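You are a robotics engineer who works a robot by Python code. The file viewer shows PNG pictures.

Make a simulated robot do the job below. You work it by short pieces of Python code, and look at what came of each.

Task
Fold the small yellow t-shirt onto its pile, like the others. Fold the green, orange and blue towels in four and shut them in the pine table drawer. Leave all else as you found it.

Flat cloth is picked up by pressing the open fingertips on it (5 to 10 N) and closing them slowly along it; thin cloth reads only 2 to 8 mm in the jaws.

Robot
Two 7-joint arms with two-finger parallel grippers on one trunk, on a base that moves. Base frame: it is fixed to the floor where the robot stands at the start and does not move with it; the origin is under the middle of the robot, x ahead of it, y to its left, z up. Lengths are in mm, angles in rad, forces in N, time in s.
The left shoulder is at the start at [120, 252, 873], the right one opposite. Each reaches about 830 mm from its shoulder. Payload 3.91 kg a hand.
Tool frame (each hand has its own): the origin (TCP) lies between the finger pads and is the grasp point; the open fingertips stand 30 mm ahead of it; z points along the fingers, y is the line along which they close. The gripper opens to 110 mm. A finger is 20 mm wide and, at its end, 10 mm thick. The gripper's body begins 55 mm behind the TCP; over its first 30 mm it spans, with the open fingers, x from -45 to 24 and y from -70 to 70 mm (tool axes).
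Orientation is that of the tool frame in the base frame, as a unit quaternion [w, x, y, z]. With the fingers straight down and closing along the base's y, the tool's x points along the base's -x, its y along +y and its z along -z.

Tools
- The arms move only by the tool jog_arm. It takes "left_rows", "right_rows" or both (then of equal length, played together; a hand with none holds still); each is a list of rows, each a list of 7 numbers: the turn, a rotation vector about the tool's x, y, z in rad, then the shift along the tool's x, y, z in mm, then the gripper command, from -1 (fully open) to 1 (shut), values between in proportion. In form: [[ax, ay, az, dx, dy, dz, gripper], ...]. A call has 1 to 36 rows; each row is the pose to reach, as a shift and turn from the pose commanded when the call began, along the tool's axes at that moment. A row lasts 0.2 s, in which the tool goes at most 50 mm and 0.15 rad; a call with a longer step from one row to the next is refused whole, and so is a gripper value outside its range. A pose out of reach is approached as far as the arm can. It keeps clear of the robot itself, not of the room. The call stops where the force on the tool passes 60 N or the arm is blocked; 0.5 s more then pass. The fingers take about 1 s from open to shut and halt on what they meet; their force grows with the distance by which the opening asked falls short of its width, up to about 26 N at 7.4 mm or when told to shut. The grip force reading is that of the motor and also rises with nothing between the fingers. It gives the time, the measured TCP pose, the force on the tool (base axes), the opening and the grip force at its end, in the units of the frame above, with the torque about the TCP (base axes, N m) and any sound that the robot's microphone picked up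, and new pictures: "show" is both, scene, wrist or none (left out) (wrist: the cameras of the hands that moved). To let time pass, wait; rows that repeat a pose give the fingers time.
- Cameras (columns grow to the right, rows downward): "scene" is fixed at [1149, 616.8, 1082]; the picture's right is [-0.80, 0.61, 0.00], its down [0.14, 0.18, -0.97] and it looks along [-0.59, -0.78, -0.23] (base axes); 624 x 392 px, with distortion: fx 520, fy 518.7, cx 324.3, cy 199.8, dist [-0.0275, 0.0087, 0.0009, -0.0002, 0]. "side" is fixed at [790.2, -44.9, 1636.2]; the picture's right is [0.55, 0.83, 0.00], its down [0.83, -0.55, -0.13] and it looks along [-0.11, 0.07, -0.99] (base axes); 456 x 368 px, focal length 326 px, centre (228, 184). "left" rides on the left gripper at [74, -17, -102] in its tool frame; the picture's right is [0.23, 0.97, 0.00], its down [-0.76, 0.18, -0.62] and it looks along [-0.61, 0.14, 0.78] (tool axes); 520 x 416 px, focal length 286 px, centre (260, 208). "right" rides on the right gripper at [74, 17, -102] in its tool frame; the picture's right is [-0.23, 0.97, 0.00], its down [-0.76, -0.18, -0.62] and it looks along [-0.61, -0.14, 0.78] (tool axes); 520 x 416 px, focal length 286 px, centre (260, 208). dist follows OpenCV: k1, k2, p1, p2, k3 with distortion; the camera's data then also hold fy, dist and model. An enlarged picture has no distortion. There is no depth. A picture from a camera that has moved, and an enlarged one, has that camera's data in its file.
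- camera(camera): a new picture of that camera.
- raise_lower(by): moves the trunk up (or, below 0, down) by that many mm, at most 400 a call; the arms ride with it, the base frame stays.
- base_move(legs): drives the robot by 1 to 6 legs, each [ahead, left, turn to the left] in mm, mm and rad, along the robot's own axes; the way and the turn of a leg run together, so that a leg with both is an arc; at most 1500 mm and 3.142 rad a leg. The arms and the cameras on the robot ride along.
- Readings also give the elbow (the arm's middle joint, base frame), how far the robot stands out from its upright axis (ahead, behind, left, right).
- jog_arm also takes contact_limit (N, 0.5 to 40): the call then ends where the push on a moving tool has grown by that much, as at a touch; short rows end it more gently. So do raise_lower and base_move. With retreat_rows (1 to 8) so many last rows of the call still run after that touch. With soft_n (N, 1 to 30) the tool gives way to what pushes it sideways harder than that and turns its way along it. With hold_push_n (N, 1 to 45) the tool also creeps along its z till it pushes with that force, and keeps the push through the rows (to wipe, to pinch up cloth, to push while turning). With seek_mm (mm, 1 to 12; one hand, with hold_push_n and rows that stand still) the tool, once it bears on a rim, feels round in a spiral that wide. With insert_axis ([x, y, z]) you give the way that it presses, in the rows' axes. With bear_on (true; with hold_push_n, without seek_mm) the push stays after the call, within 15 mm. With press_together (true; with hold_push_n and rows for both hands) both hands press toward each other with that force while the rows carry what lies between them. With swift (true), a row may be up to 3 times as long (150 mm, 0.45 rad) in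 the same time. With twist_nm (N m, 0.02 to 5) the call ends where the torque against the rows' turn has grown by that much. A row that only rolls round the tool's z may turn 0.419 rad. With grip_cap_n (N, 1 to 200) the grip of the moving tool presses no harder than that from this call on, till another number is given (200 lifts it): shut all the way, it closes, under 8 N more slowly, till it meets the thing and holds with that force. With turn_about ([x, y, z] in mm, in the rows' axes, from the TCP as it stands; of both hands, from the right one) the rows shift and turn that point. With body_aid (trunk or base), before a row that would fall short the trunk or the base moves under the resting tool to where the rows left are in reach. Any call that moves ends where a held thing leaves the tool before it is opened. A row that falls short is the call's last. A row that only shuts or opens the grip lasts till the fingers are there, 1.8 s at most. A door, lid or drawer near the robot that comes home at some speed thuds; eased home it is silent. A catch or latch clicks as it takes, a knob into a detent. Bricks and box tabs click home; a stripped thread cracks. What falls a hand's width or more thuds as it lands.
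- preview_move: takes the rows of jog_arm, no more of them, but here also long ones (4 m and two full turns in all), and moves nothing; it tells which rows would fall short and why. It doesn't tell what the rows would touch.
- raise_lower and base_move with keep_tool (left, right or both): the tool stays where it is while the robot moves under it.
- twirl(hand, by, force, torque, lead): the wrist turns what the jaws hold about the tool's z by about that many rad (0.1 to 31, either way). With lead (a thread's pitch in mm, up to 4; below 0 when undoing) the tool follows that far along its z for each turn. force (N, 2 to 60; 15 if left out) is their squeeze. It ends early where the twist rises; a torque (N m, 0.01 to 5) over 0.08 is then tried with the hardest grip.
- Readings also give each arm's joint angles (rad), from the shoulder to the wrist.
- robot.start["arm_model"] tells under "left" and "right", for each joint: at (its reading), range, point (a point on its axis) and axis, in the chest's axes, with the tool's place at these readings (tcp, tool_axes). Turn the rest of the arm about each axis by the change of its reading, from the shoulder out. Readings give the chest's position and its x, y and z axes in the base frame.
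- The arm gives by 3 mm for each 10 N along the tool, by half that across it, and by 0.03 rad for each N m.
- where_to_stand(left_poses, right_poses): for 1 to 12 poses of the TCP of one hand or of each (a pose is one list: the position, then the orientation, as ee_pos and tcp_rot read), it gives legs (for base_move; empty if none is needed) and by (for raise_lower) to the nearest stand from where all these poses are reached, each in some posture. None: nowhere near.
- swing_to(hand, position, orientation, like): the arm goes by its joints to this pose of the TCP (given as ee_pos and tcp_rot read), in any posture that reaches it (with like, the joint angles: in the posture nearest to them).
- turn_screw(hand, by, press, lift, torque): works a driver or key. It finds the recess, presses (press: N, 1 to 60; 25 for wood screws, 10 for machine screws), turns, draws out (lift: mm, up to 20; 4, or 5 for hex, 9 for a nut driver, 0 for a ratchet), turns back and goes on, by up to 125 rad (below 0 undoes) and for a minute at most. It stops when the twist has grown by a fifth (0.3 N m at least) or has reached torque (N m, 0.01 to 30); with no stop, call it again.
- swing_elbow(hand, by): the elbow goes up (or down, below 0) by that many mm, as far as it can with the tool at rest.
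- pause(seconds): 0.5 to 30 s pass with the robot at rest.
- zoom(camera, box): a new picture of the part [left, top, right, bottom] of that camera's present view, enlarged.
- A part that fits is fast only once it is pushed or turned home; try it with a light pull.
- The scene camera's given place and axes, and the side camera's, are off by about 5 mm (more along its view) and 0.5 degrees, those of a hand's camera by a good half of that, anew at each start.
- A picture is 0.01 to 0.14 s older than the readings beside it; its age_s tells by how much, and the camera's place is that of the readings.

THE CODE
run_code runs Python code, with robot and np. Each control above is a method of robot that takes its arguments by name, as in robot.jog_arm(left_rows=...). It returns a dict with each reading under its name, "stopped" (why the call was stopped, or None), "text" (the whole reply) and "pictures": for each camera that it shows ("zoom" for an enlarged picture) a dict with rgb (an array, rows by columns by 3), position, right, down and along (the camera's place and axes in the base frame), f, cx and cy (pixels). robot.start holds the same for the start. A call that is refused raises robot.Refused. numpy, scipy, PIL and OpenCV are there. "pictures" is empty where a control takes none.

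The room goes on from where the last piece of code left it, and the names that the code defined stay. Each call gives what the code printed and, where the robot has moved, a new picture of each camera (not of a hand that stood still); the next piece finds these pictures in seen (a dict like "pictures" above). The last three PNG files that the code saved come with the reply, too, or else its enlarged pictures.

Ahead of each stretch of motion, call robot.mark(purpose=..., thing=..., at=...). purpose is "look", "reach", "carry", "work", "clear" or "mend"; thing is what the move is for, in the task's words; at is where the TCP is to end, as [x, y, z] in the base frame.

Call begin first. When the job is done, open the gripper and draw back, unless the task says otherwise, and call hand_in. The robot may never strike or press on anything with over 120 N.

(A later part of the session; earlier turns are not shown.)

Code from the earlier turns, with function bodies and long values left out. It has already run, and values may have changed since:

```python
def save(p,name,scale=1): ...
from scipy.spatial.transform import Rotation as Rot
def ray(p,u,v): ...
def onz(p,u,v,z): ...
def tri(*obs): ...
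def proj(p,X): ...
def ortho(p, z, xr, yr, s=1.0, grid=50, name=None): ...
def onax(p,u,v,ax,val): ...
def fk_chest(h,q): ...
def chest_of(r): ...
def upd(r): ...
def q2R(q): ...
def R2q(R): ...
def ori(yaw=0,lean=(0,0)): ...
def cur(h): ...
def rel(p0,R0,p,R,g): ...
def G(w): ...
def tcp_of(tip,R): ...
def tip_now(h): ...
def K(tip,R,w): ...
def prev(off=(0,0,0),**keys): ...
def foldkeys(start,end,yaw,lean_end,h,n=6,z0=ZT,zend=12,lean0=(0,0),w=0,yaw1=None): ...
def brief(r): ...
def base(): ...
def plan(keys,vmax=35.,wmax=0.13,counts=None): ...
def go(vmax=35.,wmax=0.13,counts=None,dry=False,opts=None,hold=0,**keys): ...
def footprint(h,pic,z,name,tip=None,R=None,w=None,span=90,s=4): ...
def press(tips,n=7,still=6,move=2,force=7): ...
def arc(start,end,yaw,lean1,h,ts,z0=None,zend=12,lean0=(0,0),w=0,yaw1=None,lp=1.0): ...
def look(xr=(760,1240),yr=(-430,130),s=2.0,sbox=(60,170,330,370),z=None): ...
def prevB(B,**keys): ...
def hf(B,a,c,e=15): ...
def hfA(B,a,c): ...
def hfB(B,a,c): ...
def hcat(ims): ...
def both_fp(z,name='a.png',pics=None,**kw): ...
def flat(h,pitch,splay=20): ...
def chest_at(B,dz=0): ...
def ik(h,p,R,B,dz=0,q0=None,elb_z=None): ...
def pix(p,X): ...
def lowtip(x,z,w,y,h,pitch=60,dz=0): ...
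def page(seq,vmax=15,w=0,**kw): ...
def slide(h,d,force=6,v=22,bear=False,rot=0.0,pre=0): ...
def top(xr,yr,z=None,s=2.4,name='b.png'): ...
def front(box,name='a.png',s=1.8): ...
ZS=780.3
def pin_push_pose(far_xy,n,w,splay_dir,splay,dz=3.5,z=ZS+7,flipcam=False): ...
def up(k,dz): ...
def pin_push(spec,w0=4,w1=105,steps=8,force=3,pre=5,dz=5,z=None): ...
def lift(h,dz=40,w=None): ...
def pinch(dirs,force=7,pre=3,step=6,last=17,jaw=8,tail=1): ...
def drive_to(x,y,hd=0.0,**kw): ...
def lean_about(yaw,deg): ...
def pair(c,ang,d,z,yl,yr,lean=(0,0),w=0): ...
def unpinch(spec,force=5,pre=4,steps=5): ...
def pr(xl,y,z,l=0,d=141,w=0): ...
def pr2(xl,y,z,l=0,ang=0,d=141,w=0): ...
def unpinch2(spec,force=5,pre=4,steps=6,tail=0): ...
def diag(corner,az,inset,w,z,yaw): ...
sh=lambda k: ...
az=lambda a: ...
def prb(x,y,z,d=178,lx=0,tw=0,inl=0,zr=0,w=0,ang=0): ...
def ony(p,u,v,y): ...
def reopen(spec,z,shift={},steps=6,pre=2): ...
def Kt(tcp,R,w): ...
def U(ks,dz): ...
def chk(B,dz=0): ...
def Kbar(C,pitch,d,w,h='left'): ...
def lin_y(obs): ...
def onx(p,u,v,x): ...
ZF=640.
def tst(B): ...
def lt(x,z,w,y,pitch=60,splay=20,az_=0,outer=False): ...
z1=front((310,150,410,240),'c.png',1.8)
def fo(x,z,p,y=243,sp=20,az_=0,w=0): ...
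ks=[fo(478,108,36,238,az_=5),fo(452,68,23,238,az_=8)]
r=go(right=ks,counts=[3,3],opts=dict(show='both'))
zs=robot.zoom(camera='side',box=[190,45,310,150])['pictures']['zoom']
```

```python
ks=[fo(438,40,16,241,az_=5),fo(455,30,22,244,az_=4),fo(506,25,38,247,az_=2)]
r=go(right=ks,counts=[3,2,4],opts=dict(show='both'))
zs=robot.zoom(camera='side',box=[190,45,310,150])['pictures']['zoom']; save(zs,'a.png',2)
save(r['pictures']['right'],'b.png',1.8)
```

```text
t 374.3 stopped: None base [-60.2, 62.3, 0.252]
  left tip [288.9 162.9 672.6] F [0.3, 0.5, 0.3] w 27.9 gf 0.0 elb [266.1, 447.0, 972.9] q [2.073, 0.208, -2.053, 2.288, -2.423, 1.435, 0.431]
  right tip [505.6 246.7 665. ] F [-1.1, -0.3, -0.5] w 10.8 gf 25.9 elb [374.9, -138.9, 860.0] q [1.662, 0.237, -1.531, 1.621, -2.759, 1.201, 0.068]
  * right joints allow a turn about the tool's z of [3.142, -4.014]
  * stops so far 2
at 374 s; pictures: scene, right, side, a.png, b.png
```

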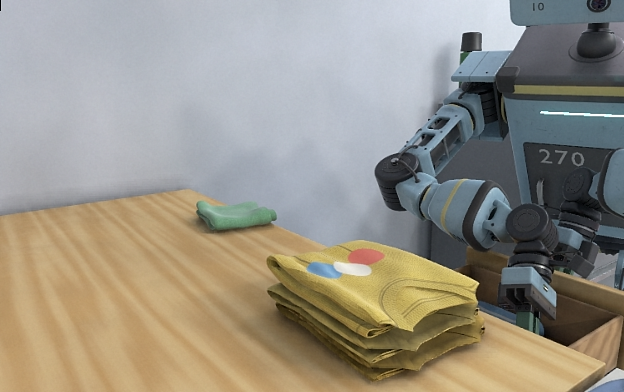

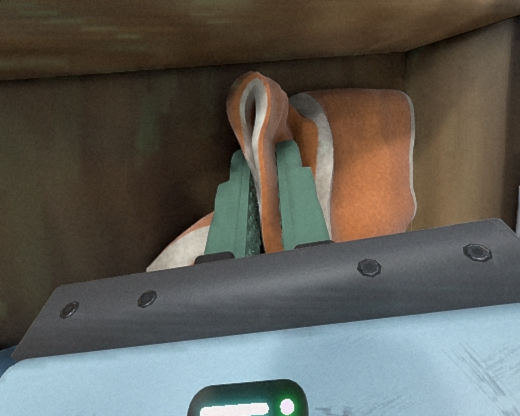

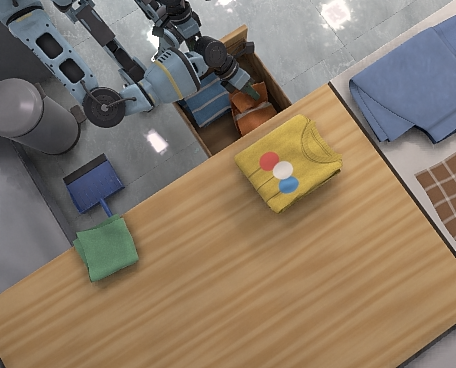

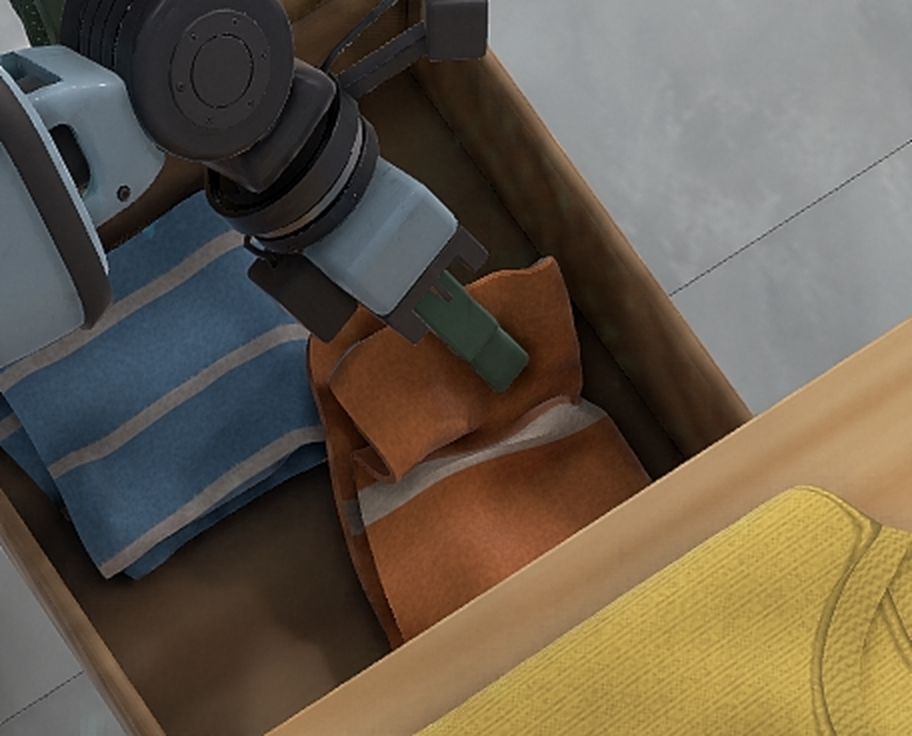

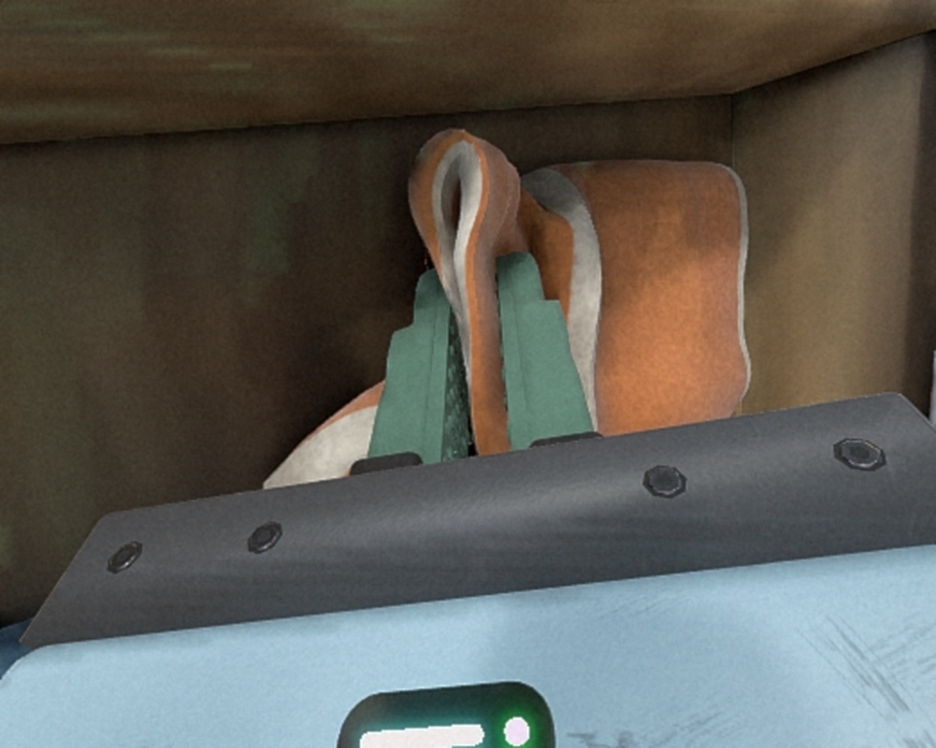

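```python
R2=r['pictures']['right']
ortho(R2,660,(400,700),(100,320),3,grid=20,name='a.png')
ortho(zs,660,(340,620),(20,320),3,grid=20,name='b.png')
print('back-left floor corner',onz(R2,733/1.8,93/1.8,641).round(1),'wall foot',onz(R2,300/1.8,122/1.8,641).round(1))
```

```text
back-left floor corner [683.3 298.5 641. ] wall foot [476.6 300.6 641. ]
at 374 s; pictures: a.png, b.png
```

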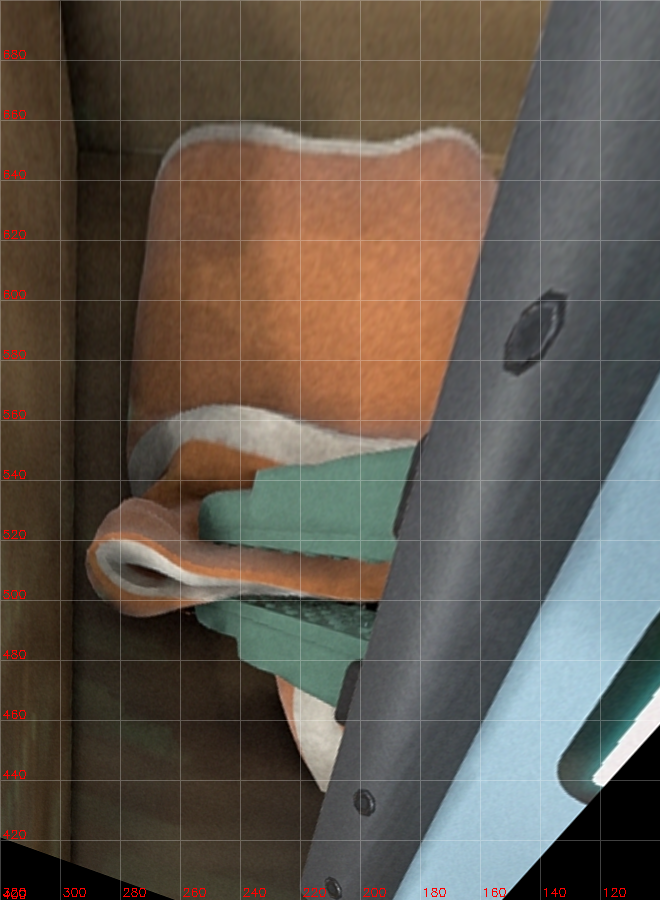

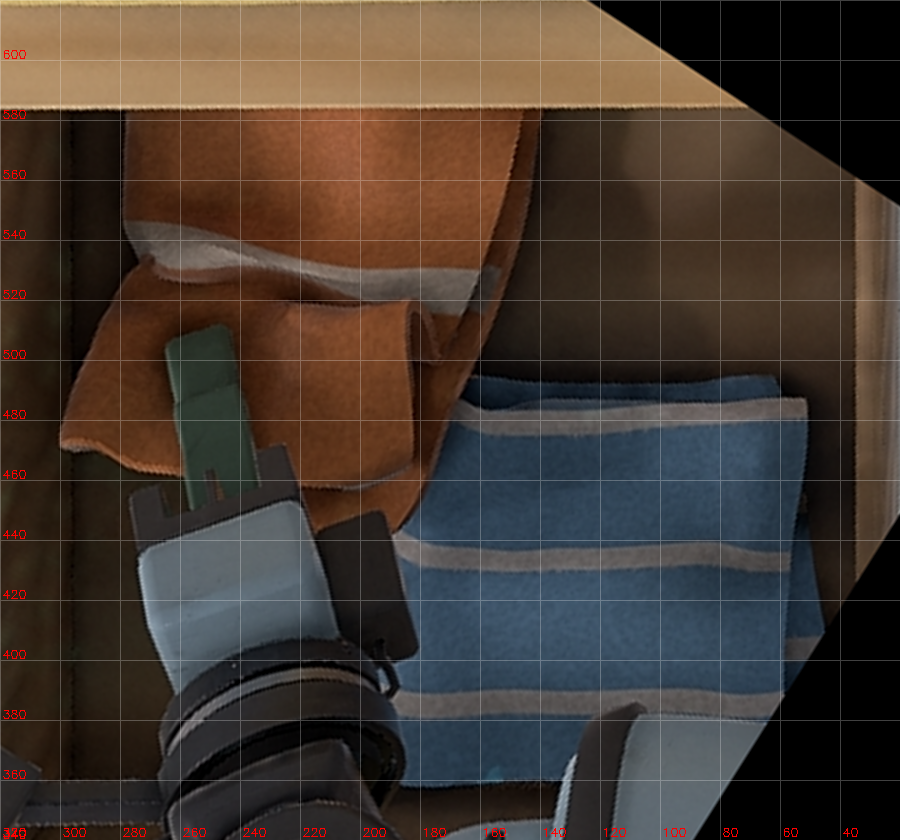

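```python
ks=[fo(478,32,30,251,az_=2),fo(452,28,23,253,az_=2)]
r=go(right=ks,counts=[2,3],opts=dict(show='wrist'))
zs=robot.zoom(camera='side',box=[190,45,310,150])['pictures']['zoom']; ortho(zs,660,(340,620),(20,320),3,grid=20,name='a.png')
robot.mark(purpose='clear',thing='orange towel',at=[470,225,ZF+130])
ks=[fo(450,28,22,253,az_=2,w=34),fo(432,72,18,240,az_=2,w=36),fo(478,108,25,228,az_=0,w=30)]
r=go(right=ks,counts=[2,3,3],opts=dict(show='both'))
zs=robot.zoom(camera='side',box=[190,45,310,150])['pictures']['zoom']; ortho(zs,660,(340,620),(20,320),3,grid=20,name='b.png')
save(r['pictures']['right'],'c.png',1.8)
```

```text
t 378.3 stopped: None base [-60.2, 62.2, 0.252]
  left tip [289.  162.9 672.6] F [0.5, 0.4, 0.6] w 27.9 gf 0.1 elb [266.1, 447.0, 972.9] q [2.073, 0.208, -2.053, 2.288, -2.423, 1.435, 0.431]
  right tip [452.6 253.3 668. ] F [0.0, -0.3, -0.6] w 10.6 gf 25.6 elb [375.2, -134.0, 860.0] q [1.656, 0.218, -1.456, 1.67, -2.492, 1.281, 0.033]
  * right joints allow a turn about the tool's z of [3.316, -3.84]
  * stops so far 2
t 380.5 stopped: None base [-60.2, 62.3, 0.252]
  left tip [288.9 163.  672.6] F [0.6, 0.3, 0.9] w 27.9 gf 0.1 elb [266.1, 447.0, 972.9] q [2.073, 0.208, -2.053, 2.288, -2.423, 1.435, 0.431]
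  right tip [477.5 227.3 748.4] F [-0.5, -0.3, -0.7] w 30.0 gf 0.1 elb [394.0, -154.0, 898.1] q [1.77, 0.291, -1.36, 1.784, -2.382, 1.41, 0.021]
  * right joints allow a turn about the tool's z of [3.491, -3.84]
  * stops so far 2
at 381 s; pictures: scene, right, side, a.png, b.png, c.png
```

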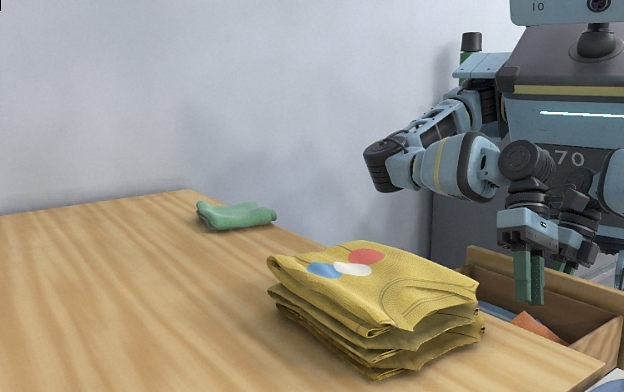

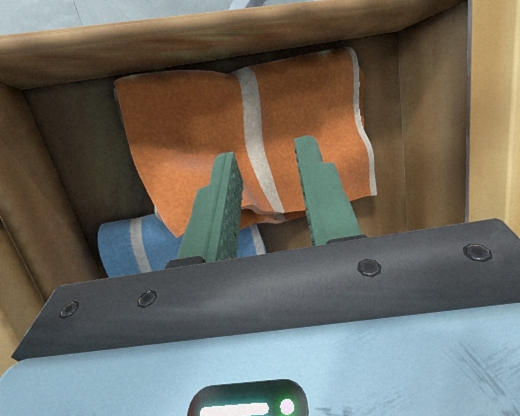

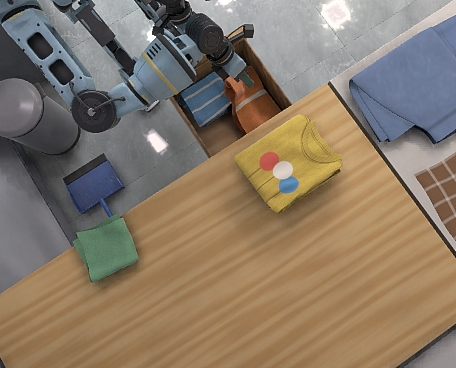

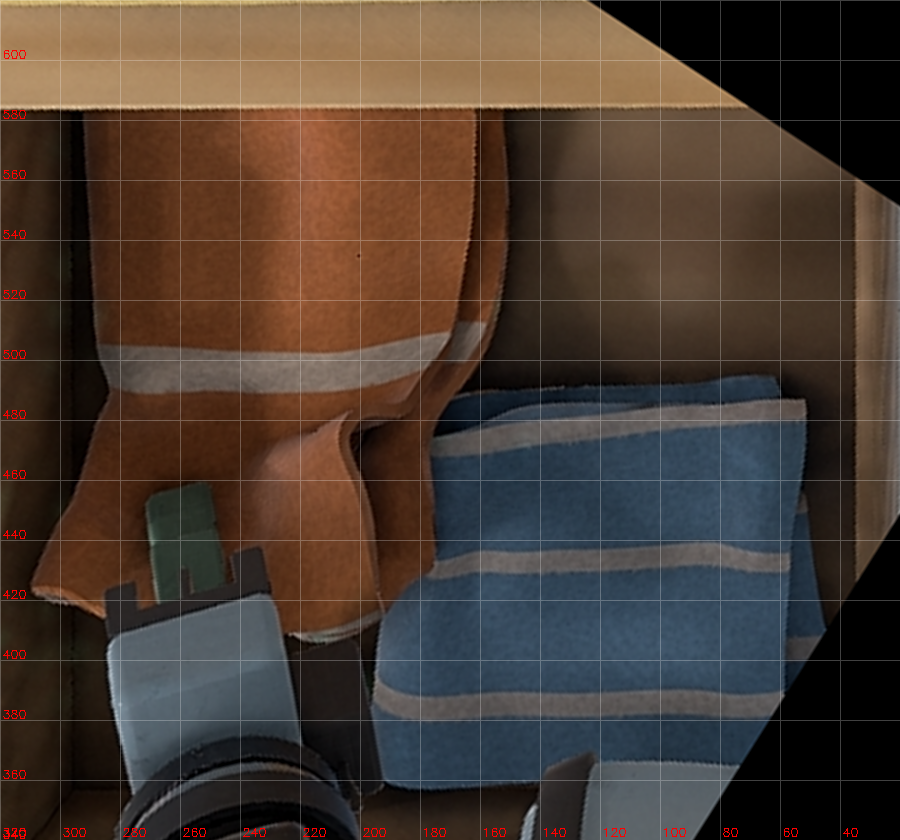

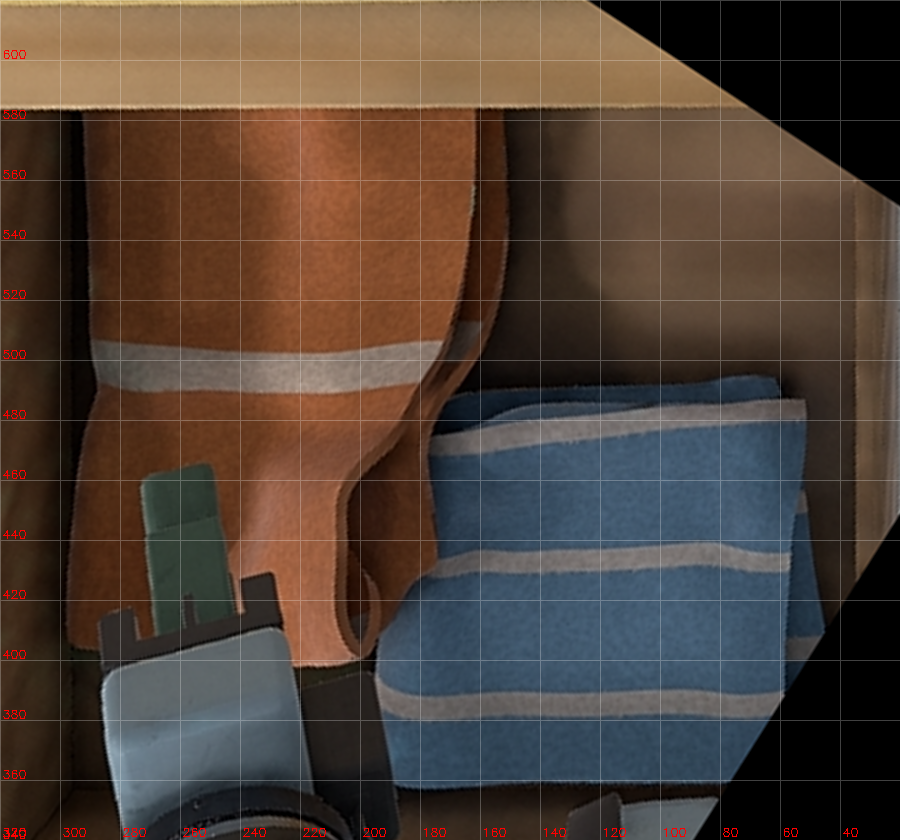

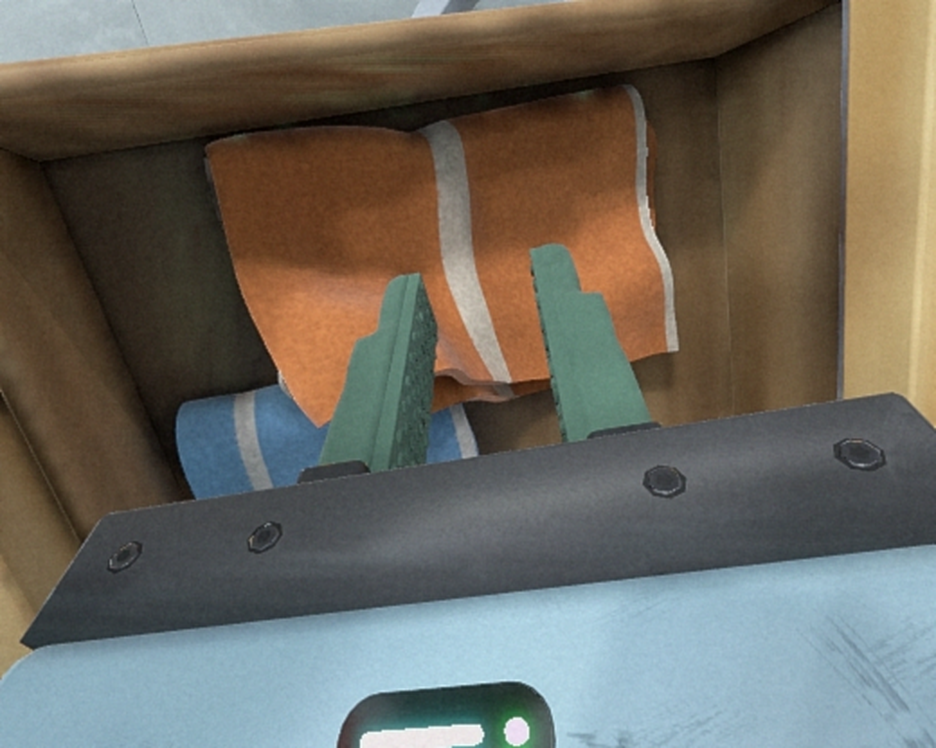

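```python
robot.mark(purpose='work',thing='orange towel (slide to the back)',at=[570,238,ZF+45])
r=go(right=[lt(500,ZF+55,8,232,pitch=33,outer=True),lt(506,ZF+30,8,232,pitch=35,outer=True)],counts=[2,1])
r=go(right=[lt(506,ZF+10,8,232,pitch=35,outer=True)],counts=[3],opts=dict(contact_limit=2.5))
zc_=tip_now('right')[2]-(4+10)*np.sin(np.radians(35)); print('corner z',zc_-ZF)
r=go(right=[lt(540,zc_-1,8,238,pitch=35,outer=True),lt(578,zc_-1,8,241,pitch=37,outer=True)],counts=[3,3],opts=dict(show='both'))
zs=robot.zoom(camera='side',box=[190,45,310,150])['pictures']['zoom']; ortho(zs,660,(340,620),(20,320),3,grid=20,name='b.png')
save(r['pictures']['right'],'c.png',1.8)
```

```text
t 381.5 stopped: None base [-60.1, 62.3, 0.252]
  left tip [289.  162.9 672.6] F [0.4, 0.4, 0.7] w 27.9 gf 0.1 elb [266.1, 447.0, 972.9] q [2.073, 0.208, -2.053, 2.288, -2.423, 1.435, 0.431]
  right tip [517.4 233.  677.3] F [-0.2, -0.5, -1.1] w 7.7 gf 0.1 elb [378.9, -150.1, 864.9] q [1.672, 0.269, -1.475, 1.632, -2.677, 1.222, 0.035]
  * right joints allow a turn about the tool's z of [3.316, -4.014]
  * stops so far 2
t 383.1 stopped: stopped in row 3 (right hand): the force on the tool changed by as much as was asked; the commanded pose now lies on the row's line, as far along as the tool got base [-60.2, 62.3, 0.252]
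  left tip [288.9 162.9 672.6] F [0.5, 0.5, 0.6] w 27.9 gf 0.0 elb [266.1, 447.0, 972.9] q [2.073, 0.208, -2.053, 2.288, -2.423, 1.435, 0.431]
  right tip [517.5 232.  661.6] F [-0.3, 0.2, 1.4] w 7.4 gf 0.0 elb [375.2, -151.1, 857.9] q [1.651, 0.271, -1.487, 1.609, -2.698, 1.187, 0.031]
  * right joints allow a turn about the tool's z of [3.142, -4.014]
  * stops so far 2
  * stopped in row 3 (right hand) the force on the tool changed by as much as was asked; the commanded pose now lies on the row's line, as far along as the tool got
corner z 13.608444271850885
t 384.7 stopped: None base [-60.2, 62.2, 0.252]
  left tip [288.7 162.8 672.7] F [0.5, 0.4, 0.6] w 27.9 gf 0.1 elb [266.1, 447.0, 972.9] q [2.073, 0.208, -2.053, 2.288, -2.423, 1.435, 0.431]
  right tip [588.9 240.2 661.4] F [-2.2, -0.5, 1.7] w 7.6 gf 0.0 elb [379.8, -126.9, 871.2] q [1.698, 0.202, -1.461, 1.333, -2.63, 1.033, -0.108]
  * right joints allow a turn about the tool's z of [3.316, -3.665]
  * stops so far 2
at 385 s; pictures: scene, right, side, b.png, c.png
```

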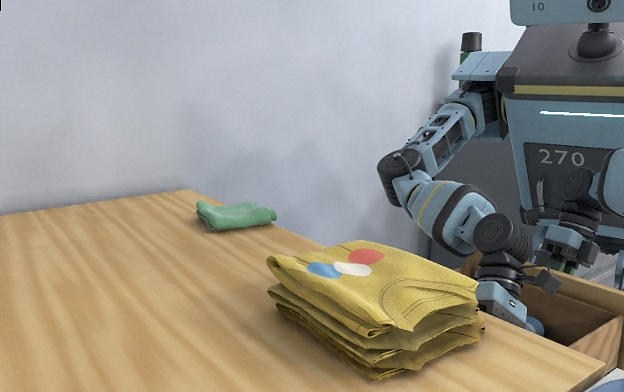

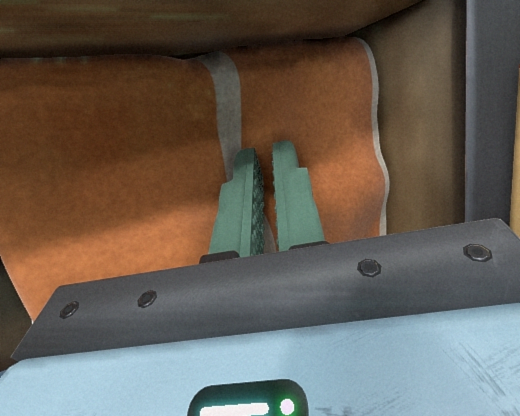

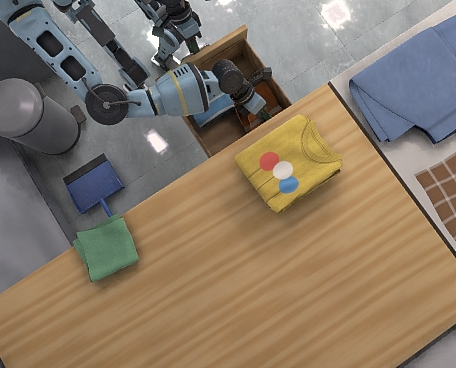

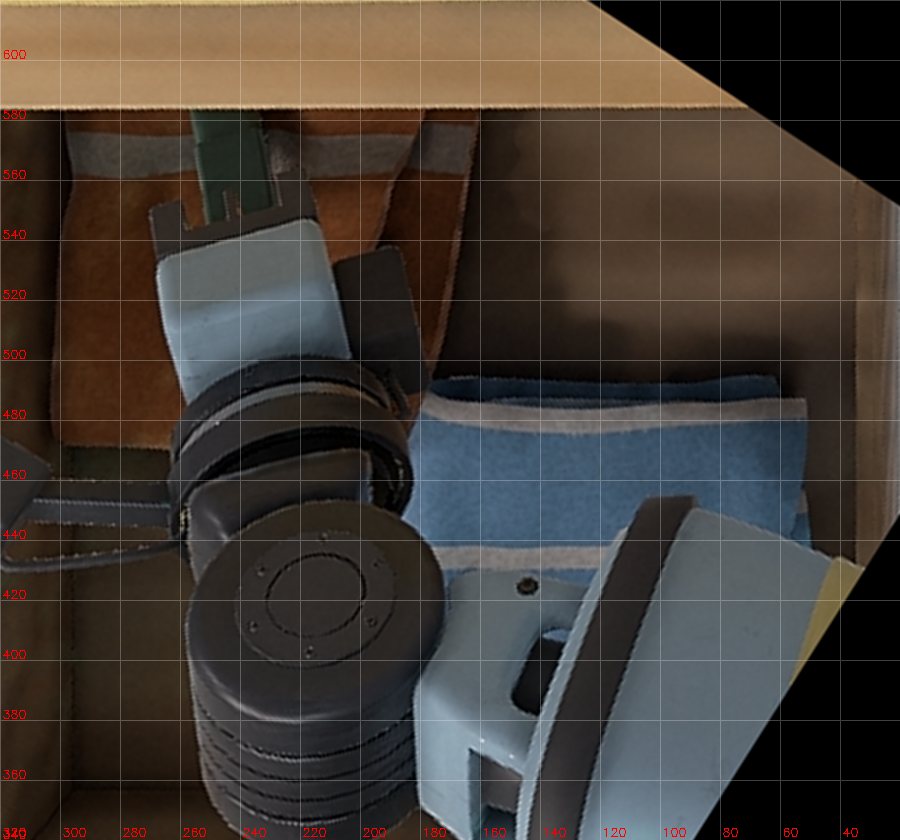

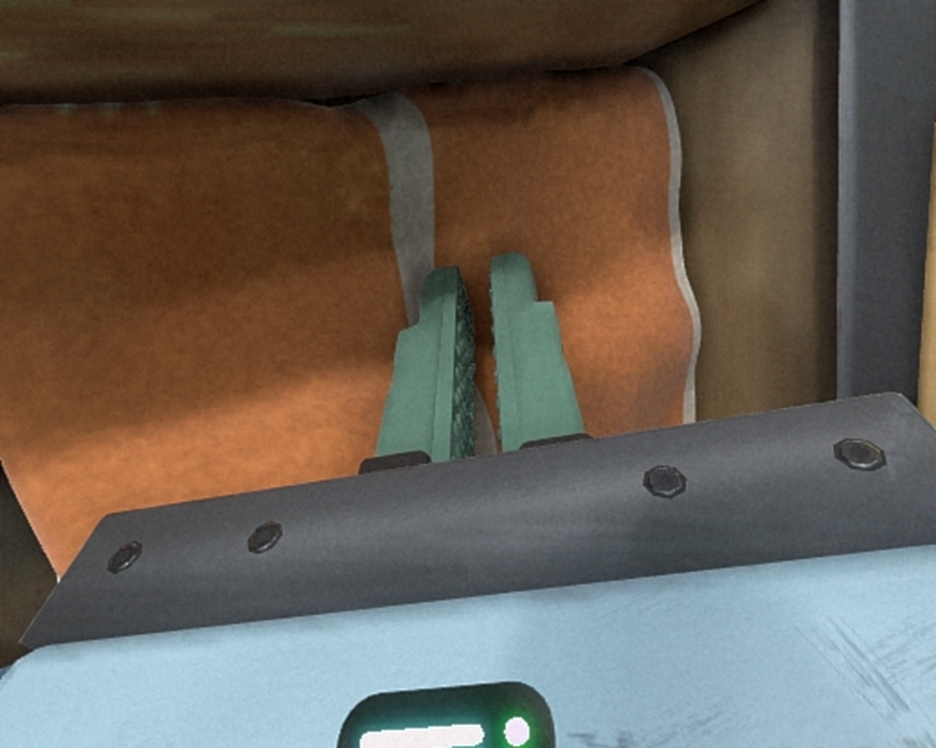

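```python
robot.mark(purpose='reach',thing='green towel',at=[650,-325,850])
ks=[lt(555,ZF+55,10,236,pitch=35,outer=True),lt(505,ZF+165,20,150,pitch=38,splay=15,outer=True)]
r=go(right=ks,counts=[2,4],opts=dict(show='both'))
save(r['pictures']['right'],'c.png',1.8)
zs=robot.zoom(camera='side',box=[190,45,310,150])['pictures']['zoom']; ortho(zs,660,(340,620),(20,320),3,grid=20,name='b.png')
front((470,250,624,360),'a.png',1.6)
```

```text
t 386.4 stopped: None base [-60.1, 62.3, 0.252]
  left tip [289.1 163.2 672.5] F [0.6, 0.7, 0.4] w 27.9 gf 0.2 elb [266.0, 448.1, 972.9] q [2.073, 0.208, -2.053, 2.288, -2.423, 1.435, 0.431]
  right tip [520.5 150.6 816.4] F [-0.5, -0.7, -1.3] w 20.3 gf 0.0 elb [403.2, -212.2, 936.8] q [1.881, 0.476, -1.358, 1.986, -2.463, 1.525, 0.002]
  * right joints allow a turn about the tool's z of [3.491, -3.84]
  * stops so far 2
at 386 s; pictures: scene, right, side, c.png, b.png, a.png
```

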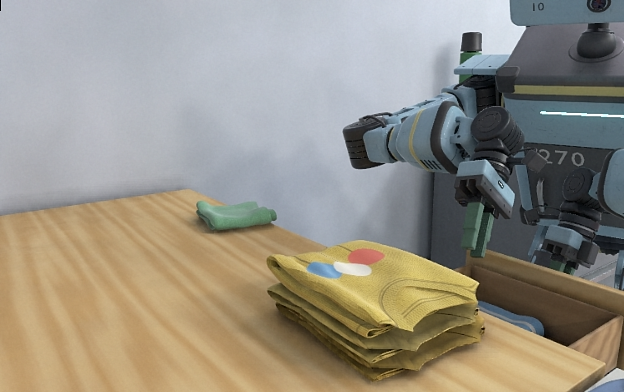

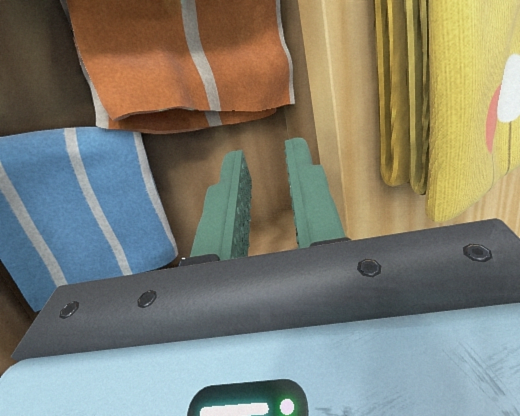

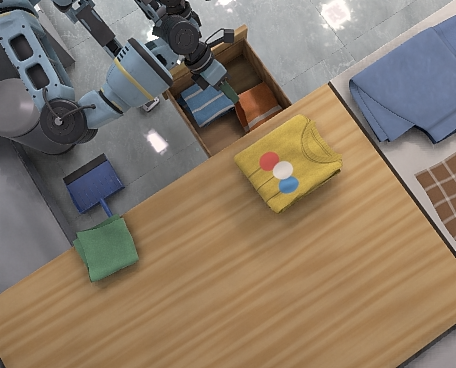

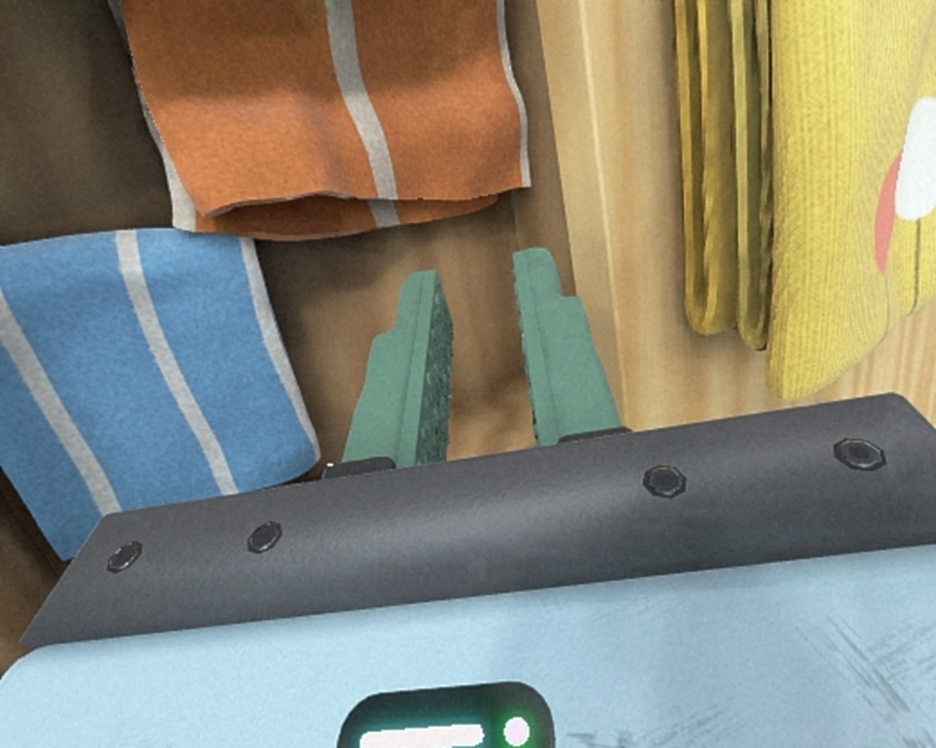

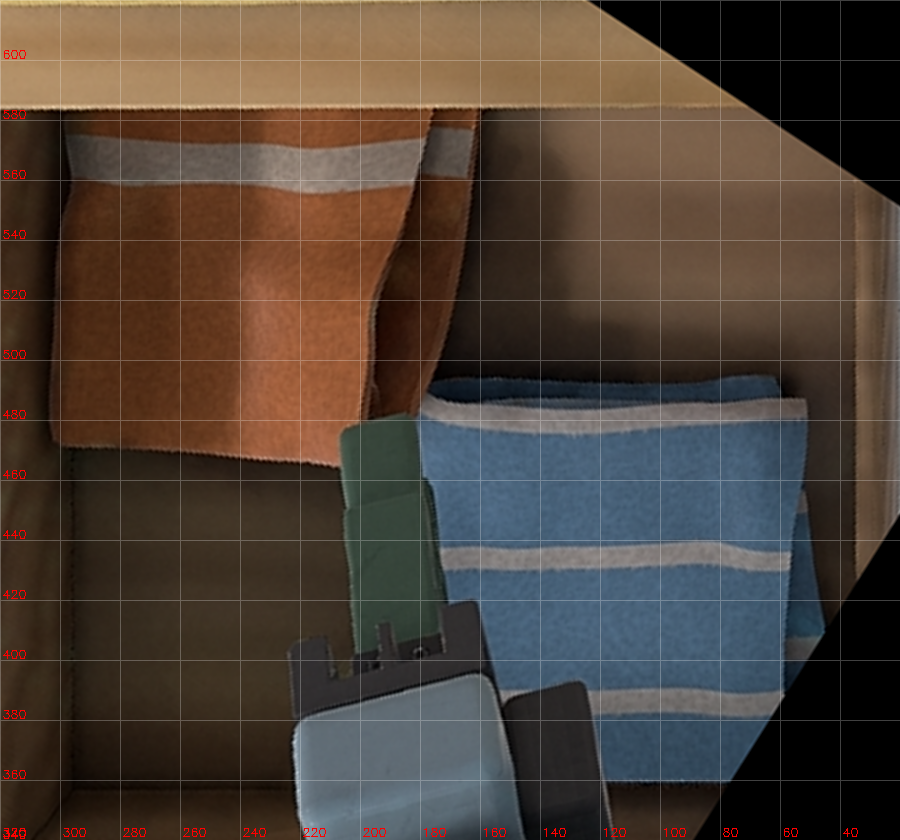

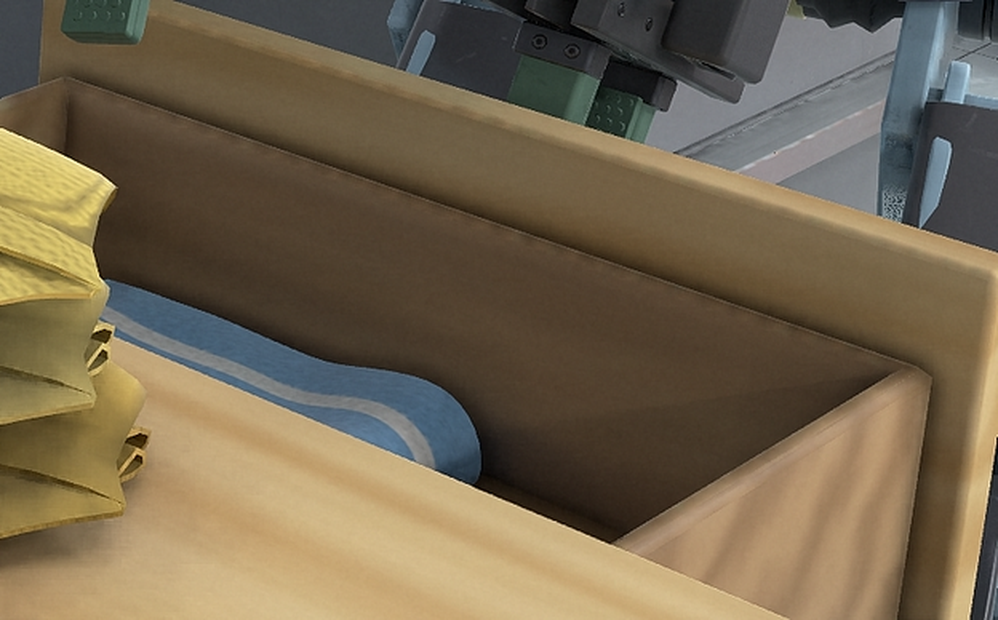

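```python
R2=r['pictures']['right']; print(R2['position'])
ortho(R2,660,(400,700),(100,320),3,grid=20,name='a.png')
zr=robot.zoom(camera='right',box=[50,0,320,170])['pictures']['zoom']; save(zr,'c.png',2)
uv=lambda x,y:proj(zs,[[x,y,660]])[0]
print('top stripe end',tri((R2,385/1.8,197/1.8),(zs,*uv(568,180))))
print('lower stripe end',tri((R2,388/1.8,226/1.8),(zs,*uv(569,163))))
```

```text
[441.6 186.1 942.5]
top stripe end (array([570.6, 176.9, 672. ]), [0.4, 0.4])
lower stripe end (array([570.3, 161.4, 666.5]), [0.3, 0.3])
at 386 s; pictures: a.png, c.png
```

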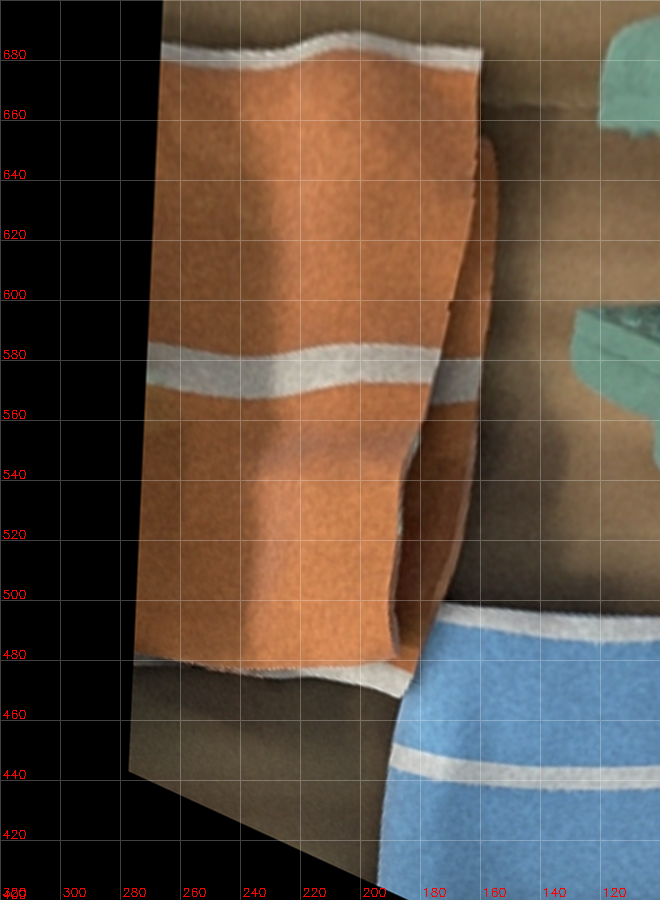

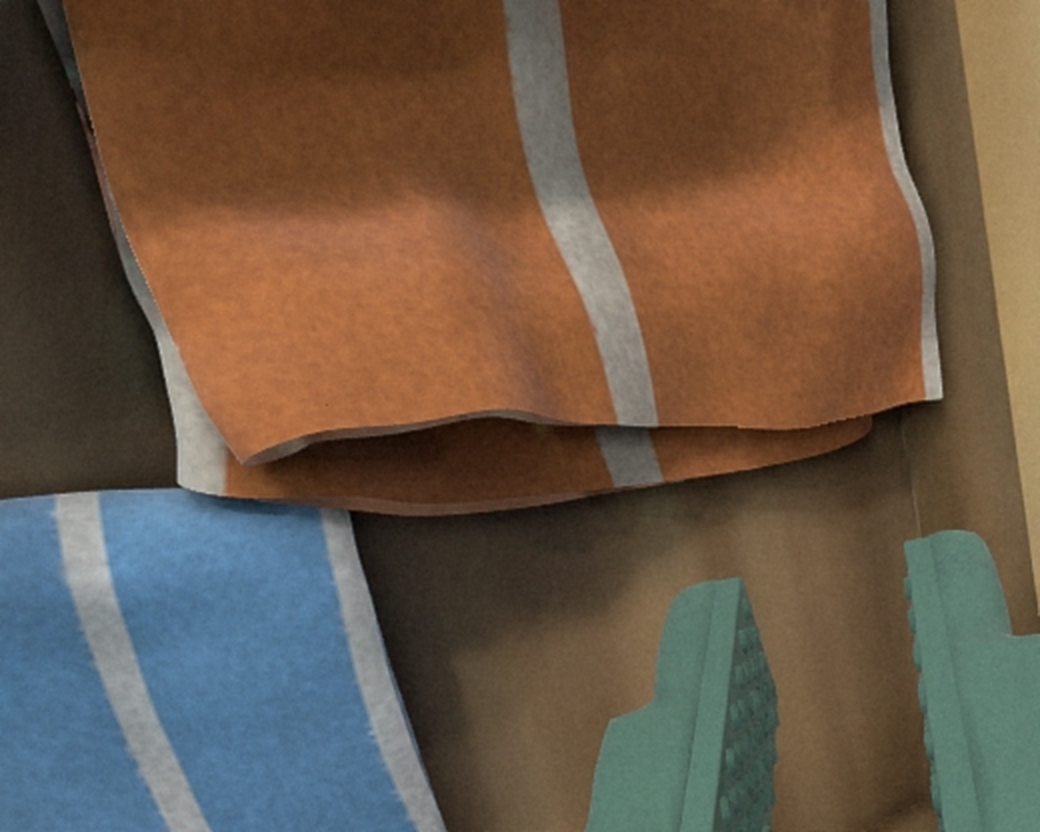

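```python
robot.mark(purpose='mend',thing='orange towel (pat the raised corner down)',at=[500,200,ZF+50])
r=go(right=[lt(502,ZF+75,10,197,pitch=22,splay=10,outer=True),lt(504,ZF+30,10,198,pitch=18,splay=8,outer=True)],counts=[3,2])
r=go(right=[lt(505,ZF+13,10,198,pitch=18,splay=8,outer=True)],counts=[3],opts=dict(contact_limit=3))
robot.mark(purpose='reach',thing='green towel',at=[650,-325,850])
ks=[lt(503,ZF+70,12,196,pitch=22,splay=10,outer=True),lt(505,ZF+165,20,125,pitch=38,splay=12,outer=True)]
r=go(right=ks,counts=[2,4],opts=dict(show='both'))
R2=r['pictures']['right']
zs=robot.zoom(camera='side',box=[190,45,310,150])['pictures']['zoom']; ortho(zs,660,(340,620),(20,320),3,grid=20,name='b.png')
zr=robot.zoom(camera='right',box=[30,0,330,190])['pictures']['zoom']; save(zr,'c.png',2)
```

```text
t 387.9 stopped: None base [-60.2, 62.3, 0.252]
  left tip [288.9 162.9 672.7] F [0.5, 0.3, 0.9] w 27.9 gf 0.1 elb [266.0, 446.9, 973.1] q [2.073, 0.208, -2.053, 2.288, -2.423, 1.435, 0.431]
  right tip [518.  197.2 674.6] F [0.0, -0.7, -0.4] w 10.4 gf 0.1 elb [387.9, -135.0, 887.2] q [1.744, 0.232, -1.401, 1.482, -2.293, 1.422, -0.113]
  * right joints allow a turn about the tool's z of [3.491, -3.142]
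  * stops so far 2
t 389.0 stopped: None base [-60.2, 62.3, 0.252]
  left tip [288.9 162.9 672.6] F [0.5, 0.3, 0.6] w 27.9 gf 0.0 elb [266.0, 446.9, 973.1] q [2.073, 0.208, -2.053, 2.288, -2.423, 1.435, 0.431]
  right tip [519.5 198.  658.1] F [0.1, -0.6, 1.3] w 10.2 gf 0.0 elb [385.0, -134.0, 880.1] q [1.721, 0.227, -1.41, 1.449, -2.306, 1.384, -0.126]
  * right joints allow a turn about the tool's z of [3.491, -3.142]
  * stops so far 2
t 390.6 stopped: None base [-60.2, 62.2, 0.252]
  left tip [289.  163.  672.6] F [0.6, 0.3, 0.4] w 27.9 gf 0.1 elb [266.1, 448.0, 972.9] q [2.073, 0.208, -2.053, 2.288, -2.423, 1.435, 0.431]
  right tip [521. 125. 817.] F [-0.2, -0.9, -0.9] w 20.0 gf 0.0 elb [402.1, -225.0, 940.2] q [1.887, 0.515, -1.354, 2.019, -2.443, 1.587, 0.007]
  * right joints allow a turn about the tool's z of [3.491, -3.84]
  * stops so far 2
at 391 s; pictures: scene, right, side, b.png, c.png
```

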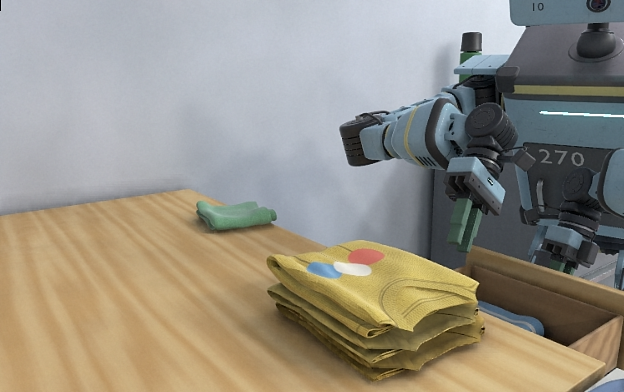

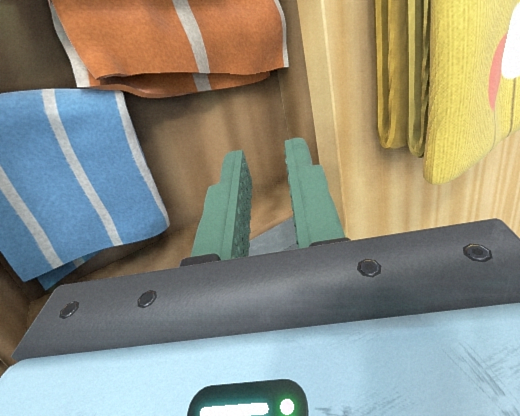

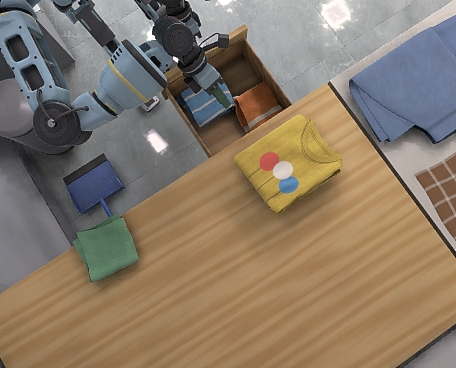

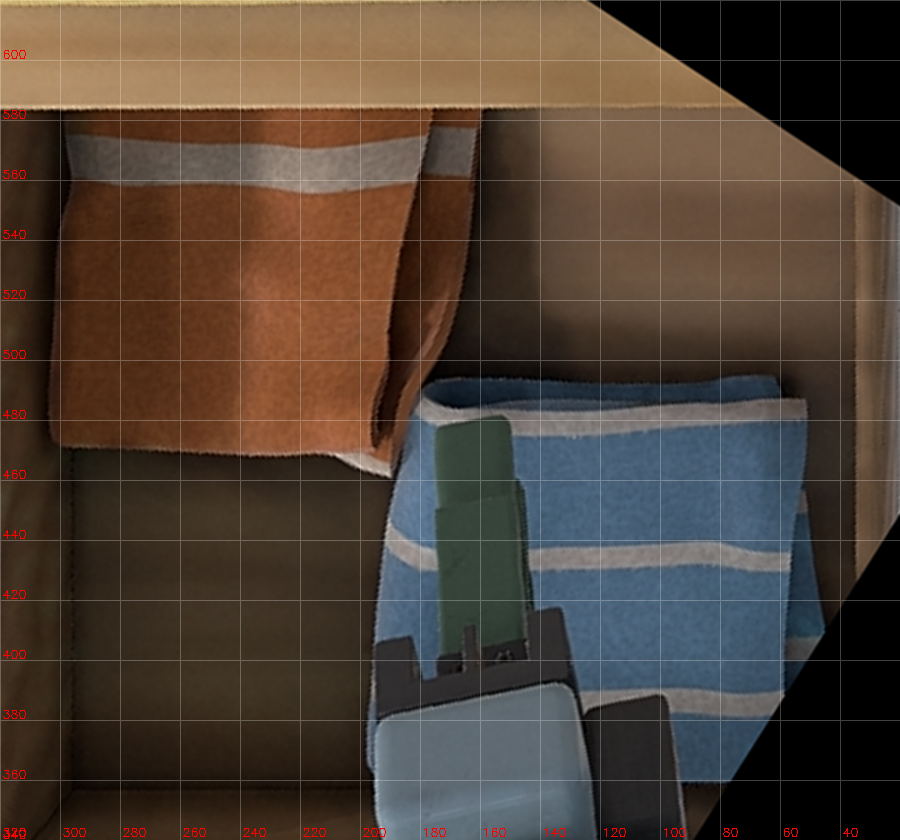

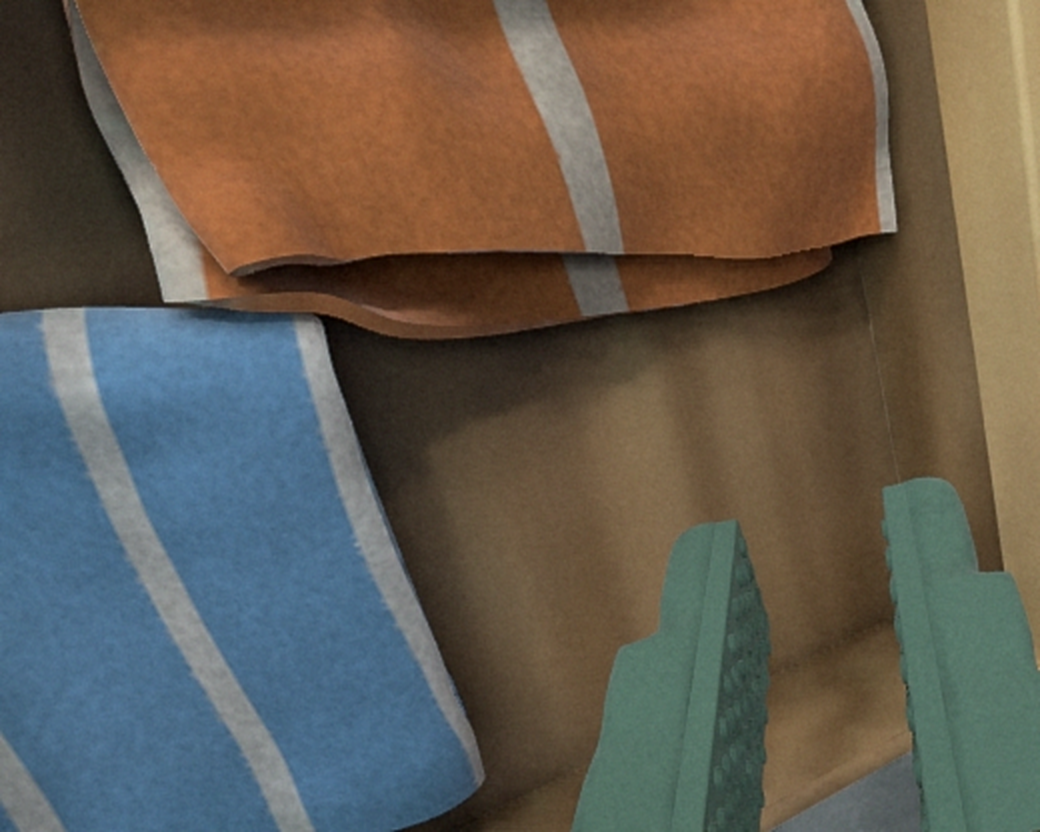

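```python
yg=-334; kw_=dict(splay=-10,az_=-7)
def go2(x,y,z,p,w=0,sp=-12,az_=0): return K([x,y,ZF+z],Rot.from_rotvec([0,0,np.radians(90+az_)])*flat('right',p,sp),w)
app=[lt(570,ZS+95,40,-120,pitch=48,splay=5,az_=-3,outer=True),lt(640,ZS+62,55,yg+15,pitch=58,outer=True,**kw_),lt(662,ZS+28,60,yg,outer=True,**kw_)]
chain=app+[lt(662,ZS+12,60,yg,outer=True,**kw_),lt(626,ZS+12,60,yg,outer=True,**kw_),lt(550,ZS+45,90,yg,**kw_),lt(545,ZS-38,100,yg,**kw_),lt(603,ZS-38,100,yg,**kw_),lt(606,ZS+1,14,yg,**kw_),
  K([590,yg,ZS+150],Rot.from_rotvec([0,0,np.radians(5)])*flat('right',25,-10),0),go2(545,-130,290,0,az_=-30),go2(545,-55,160,-4),go2(555,10,140,-12),go2(565,85,108,-16),go2(570,140,60,-18),go2(570,150,24,-24)]
t=prev(right=chain); print(t)
if 'every row' in t:
    r=go(right=app,vmax=42)
    r=go(right=[lt(662,ZS+8,60,yg,outer=True,**kw_)],counts=[3],opts=dict(contact_limit=2.0,show='wrist'))
    save(r['pictures']['right'],'a.png',1.6)
    front((180,150,320,255),'c.png',1.6)
```

```text
right hand would fall short: row 7, 8, 9 (row 7: joint 5 at its end (1 is at the shoulder); short by 40.0 mm and 0.0 rad; another posture of the arm reaches the last pose; with body_aid the robot looks for a place from which the rows are in reach)
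at 391 s; pictures: scene, side
```

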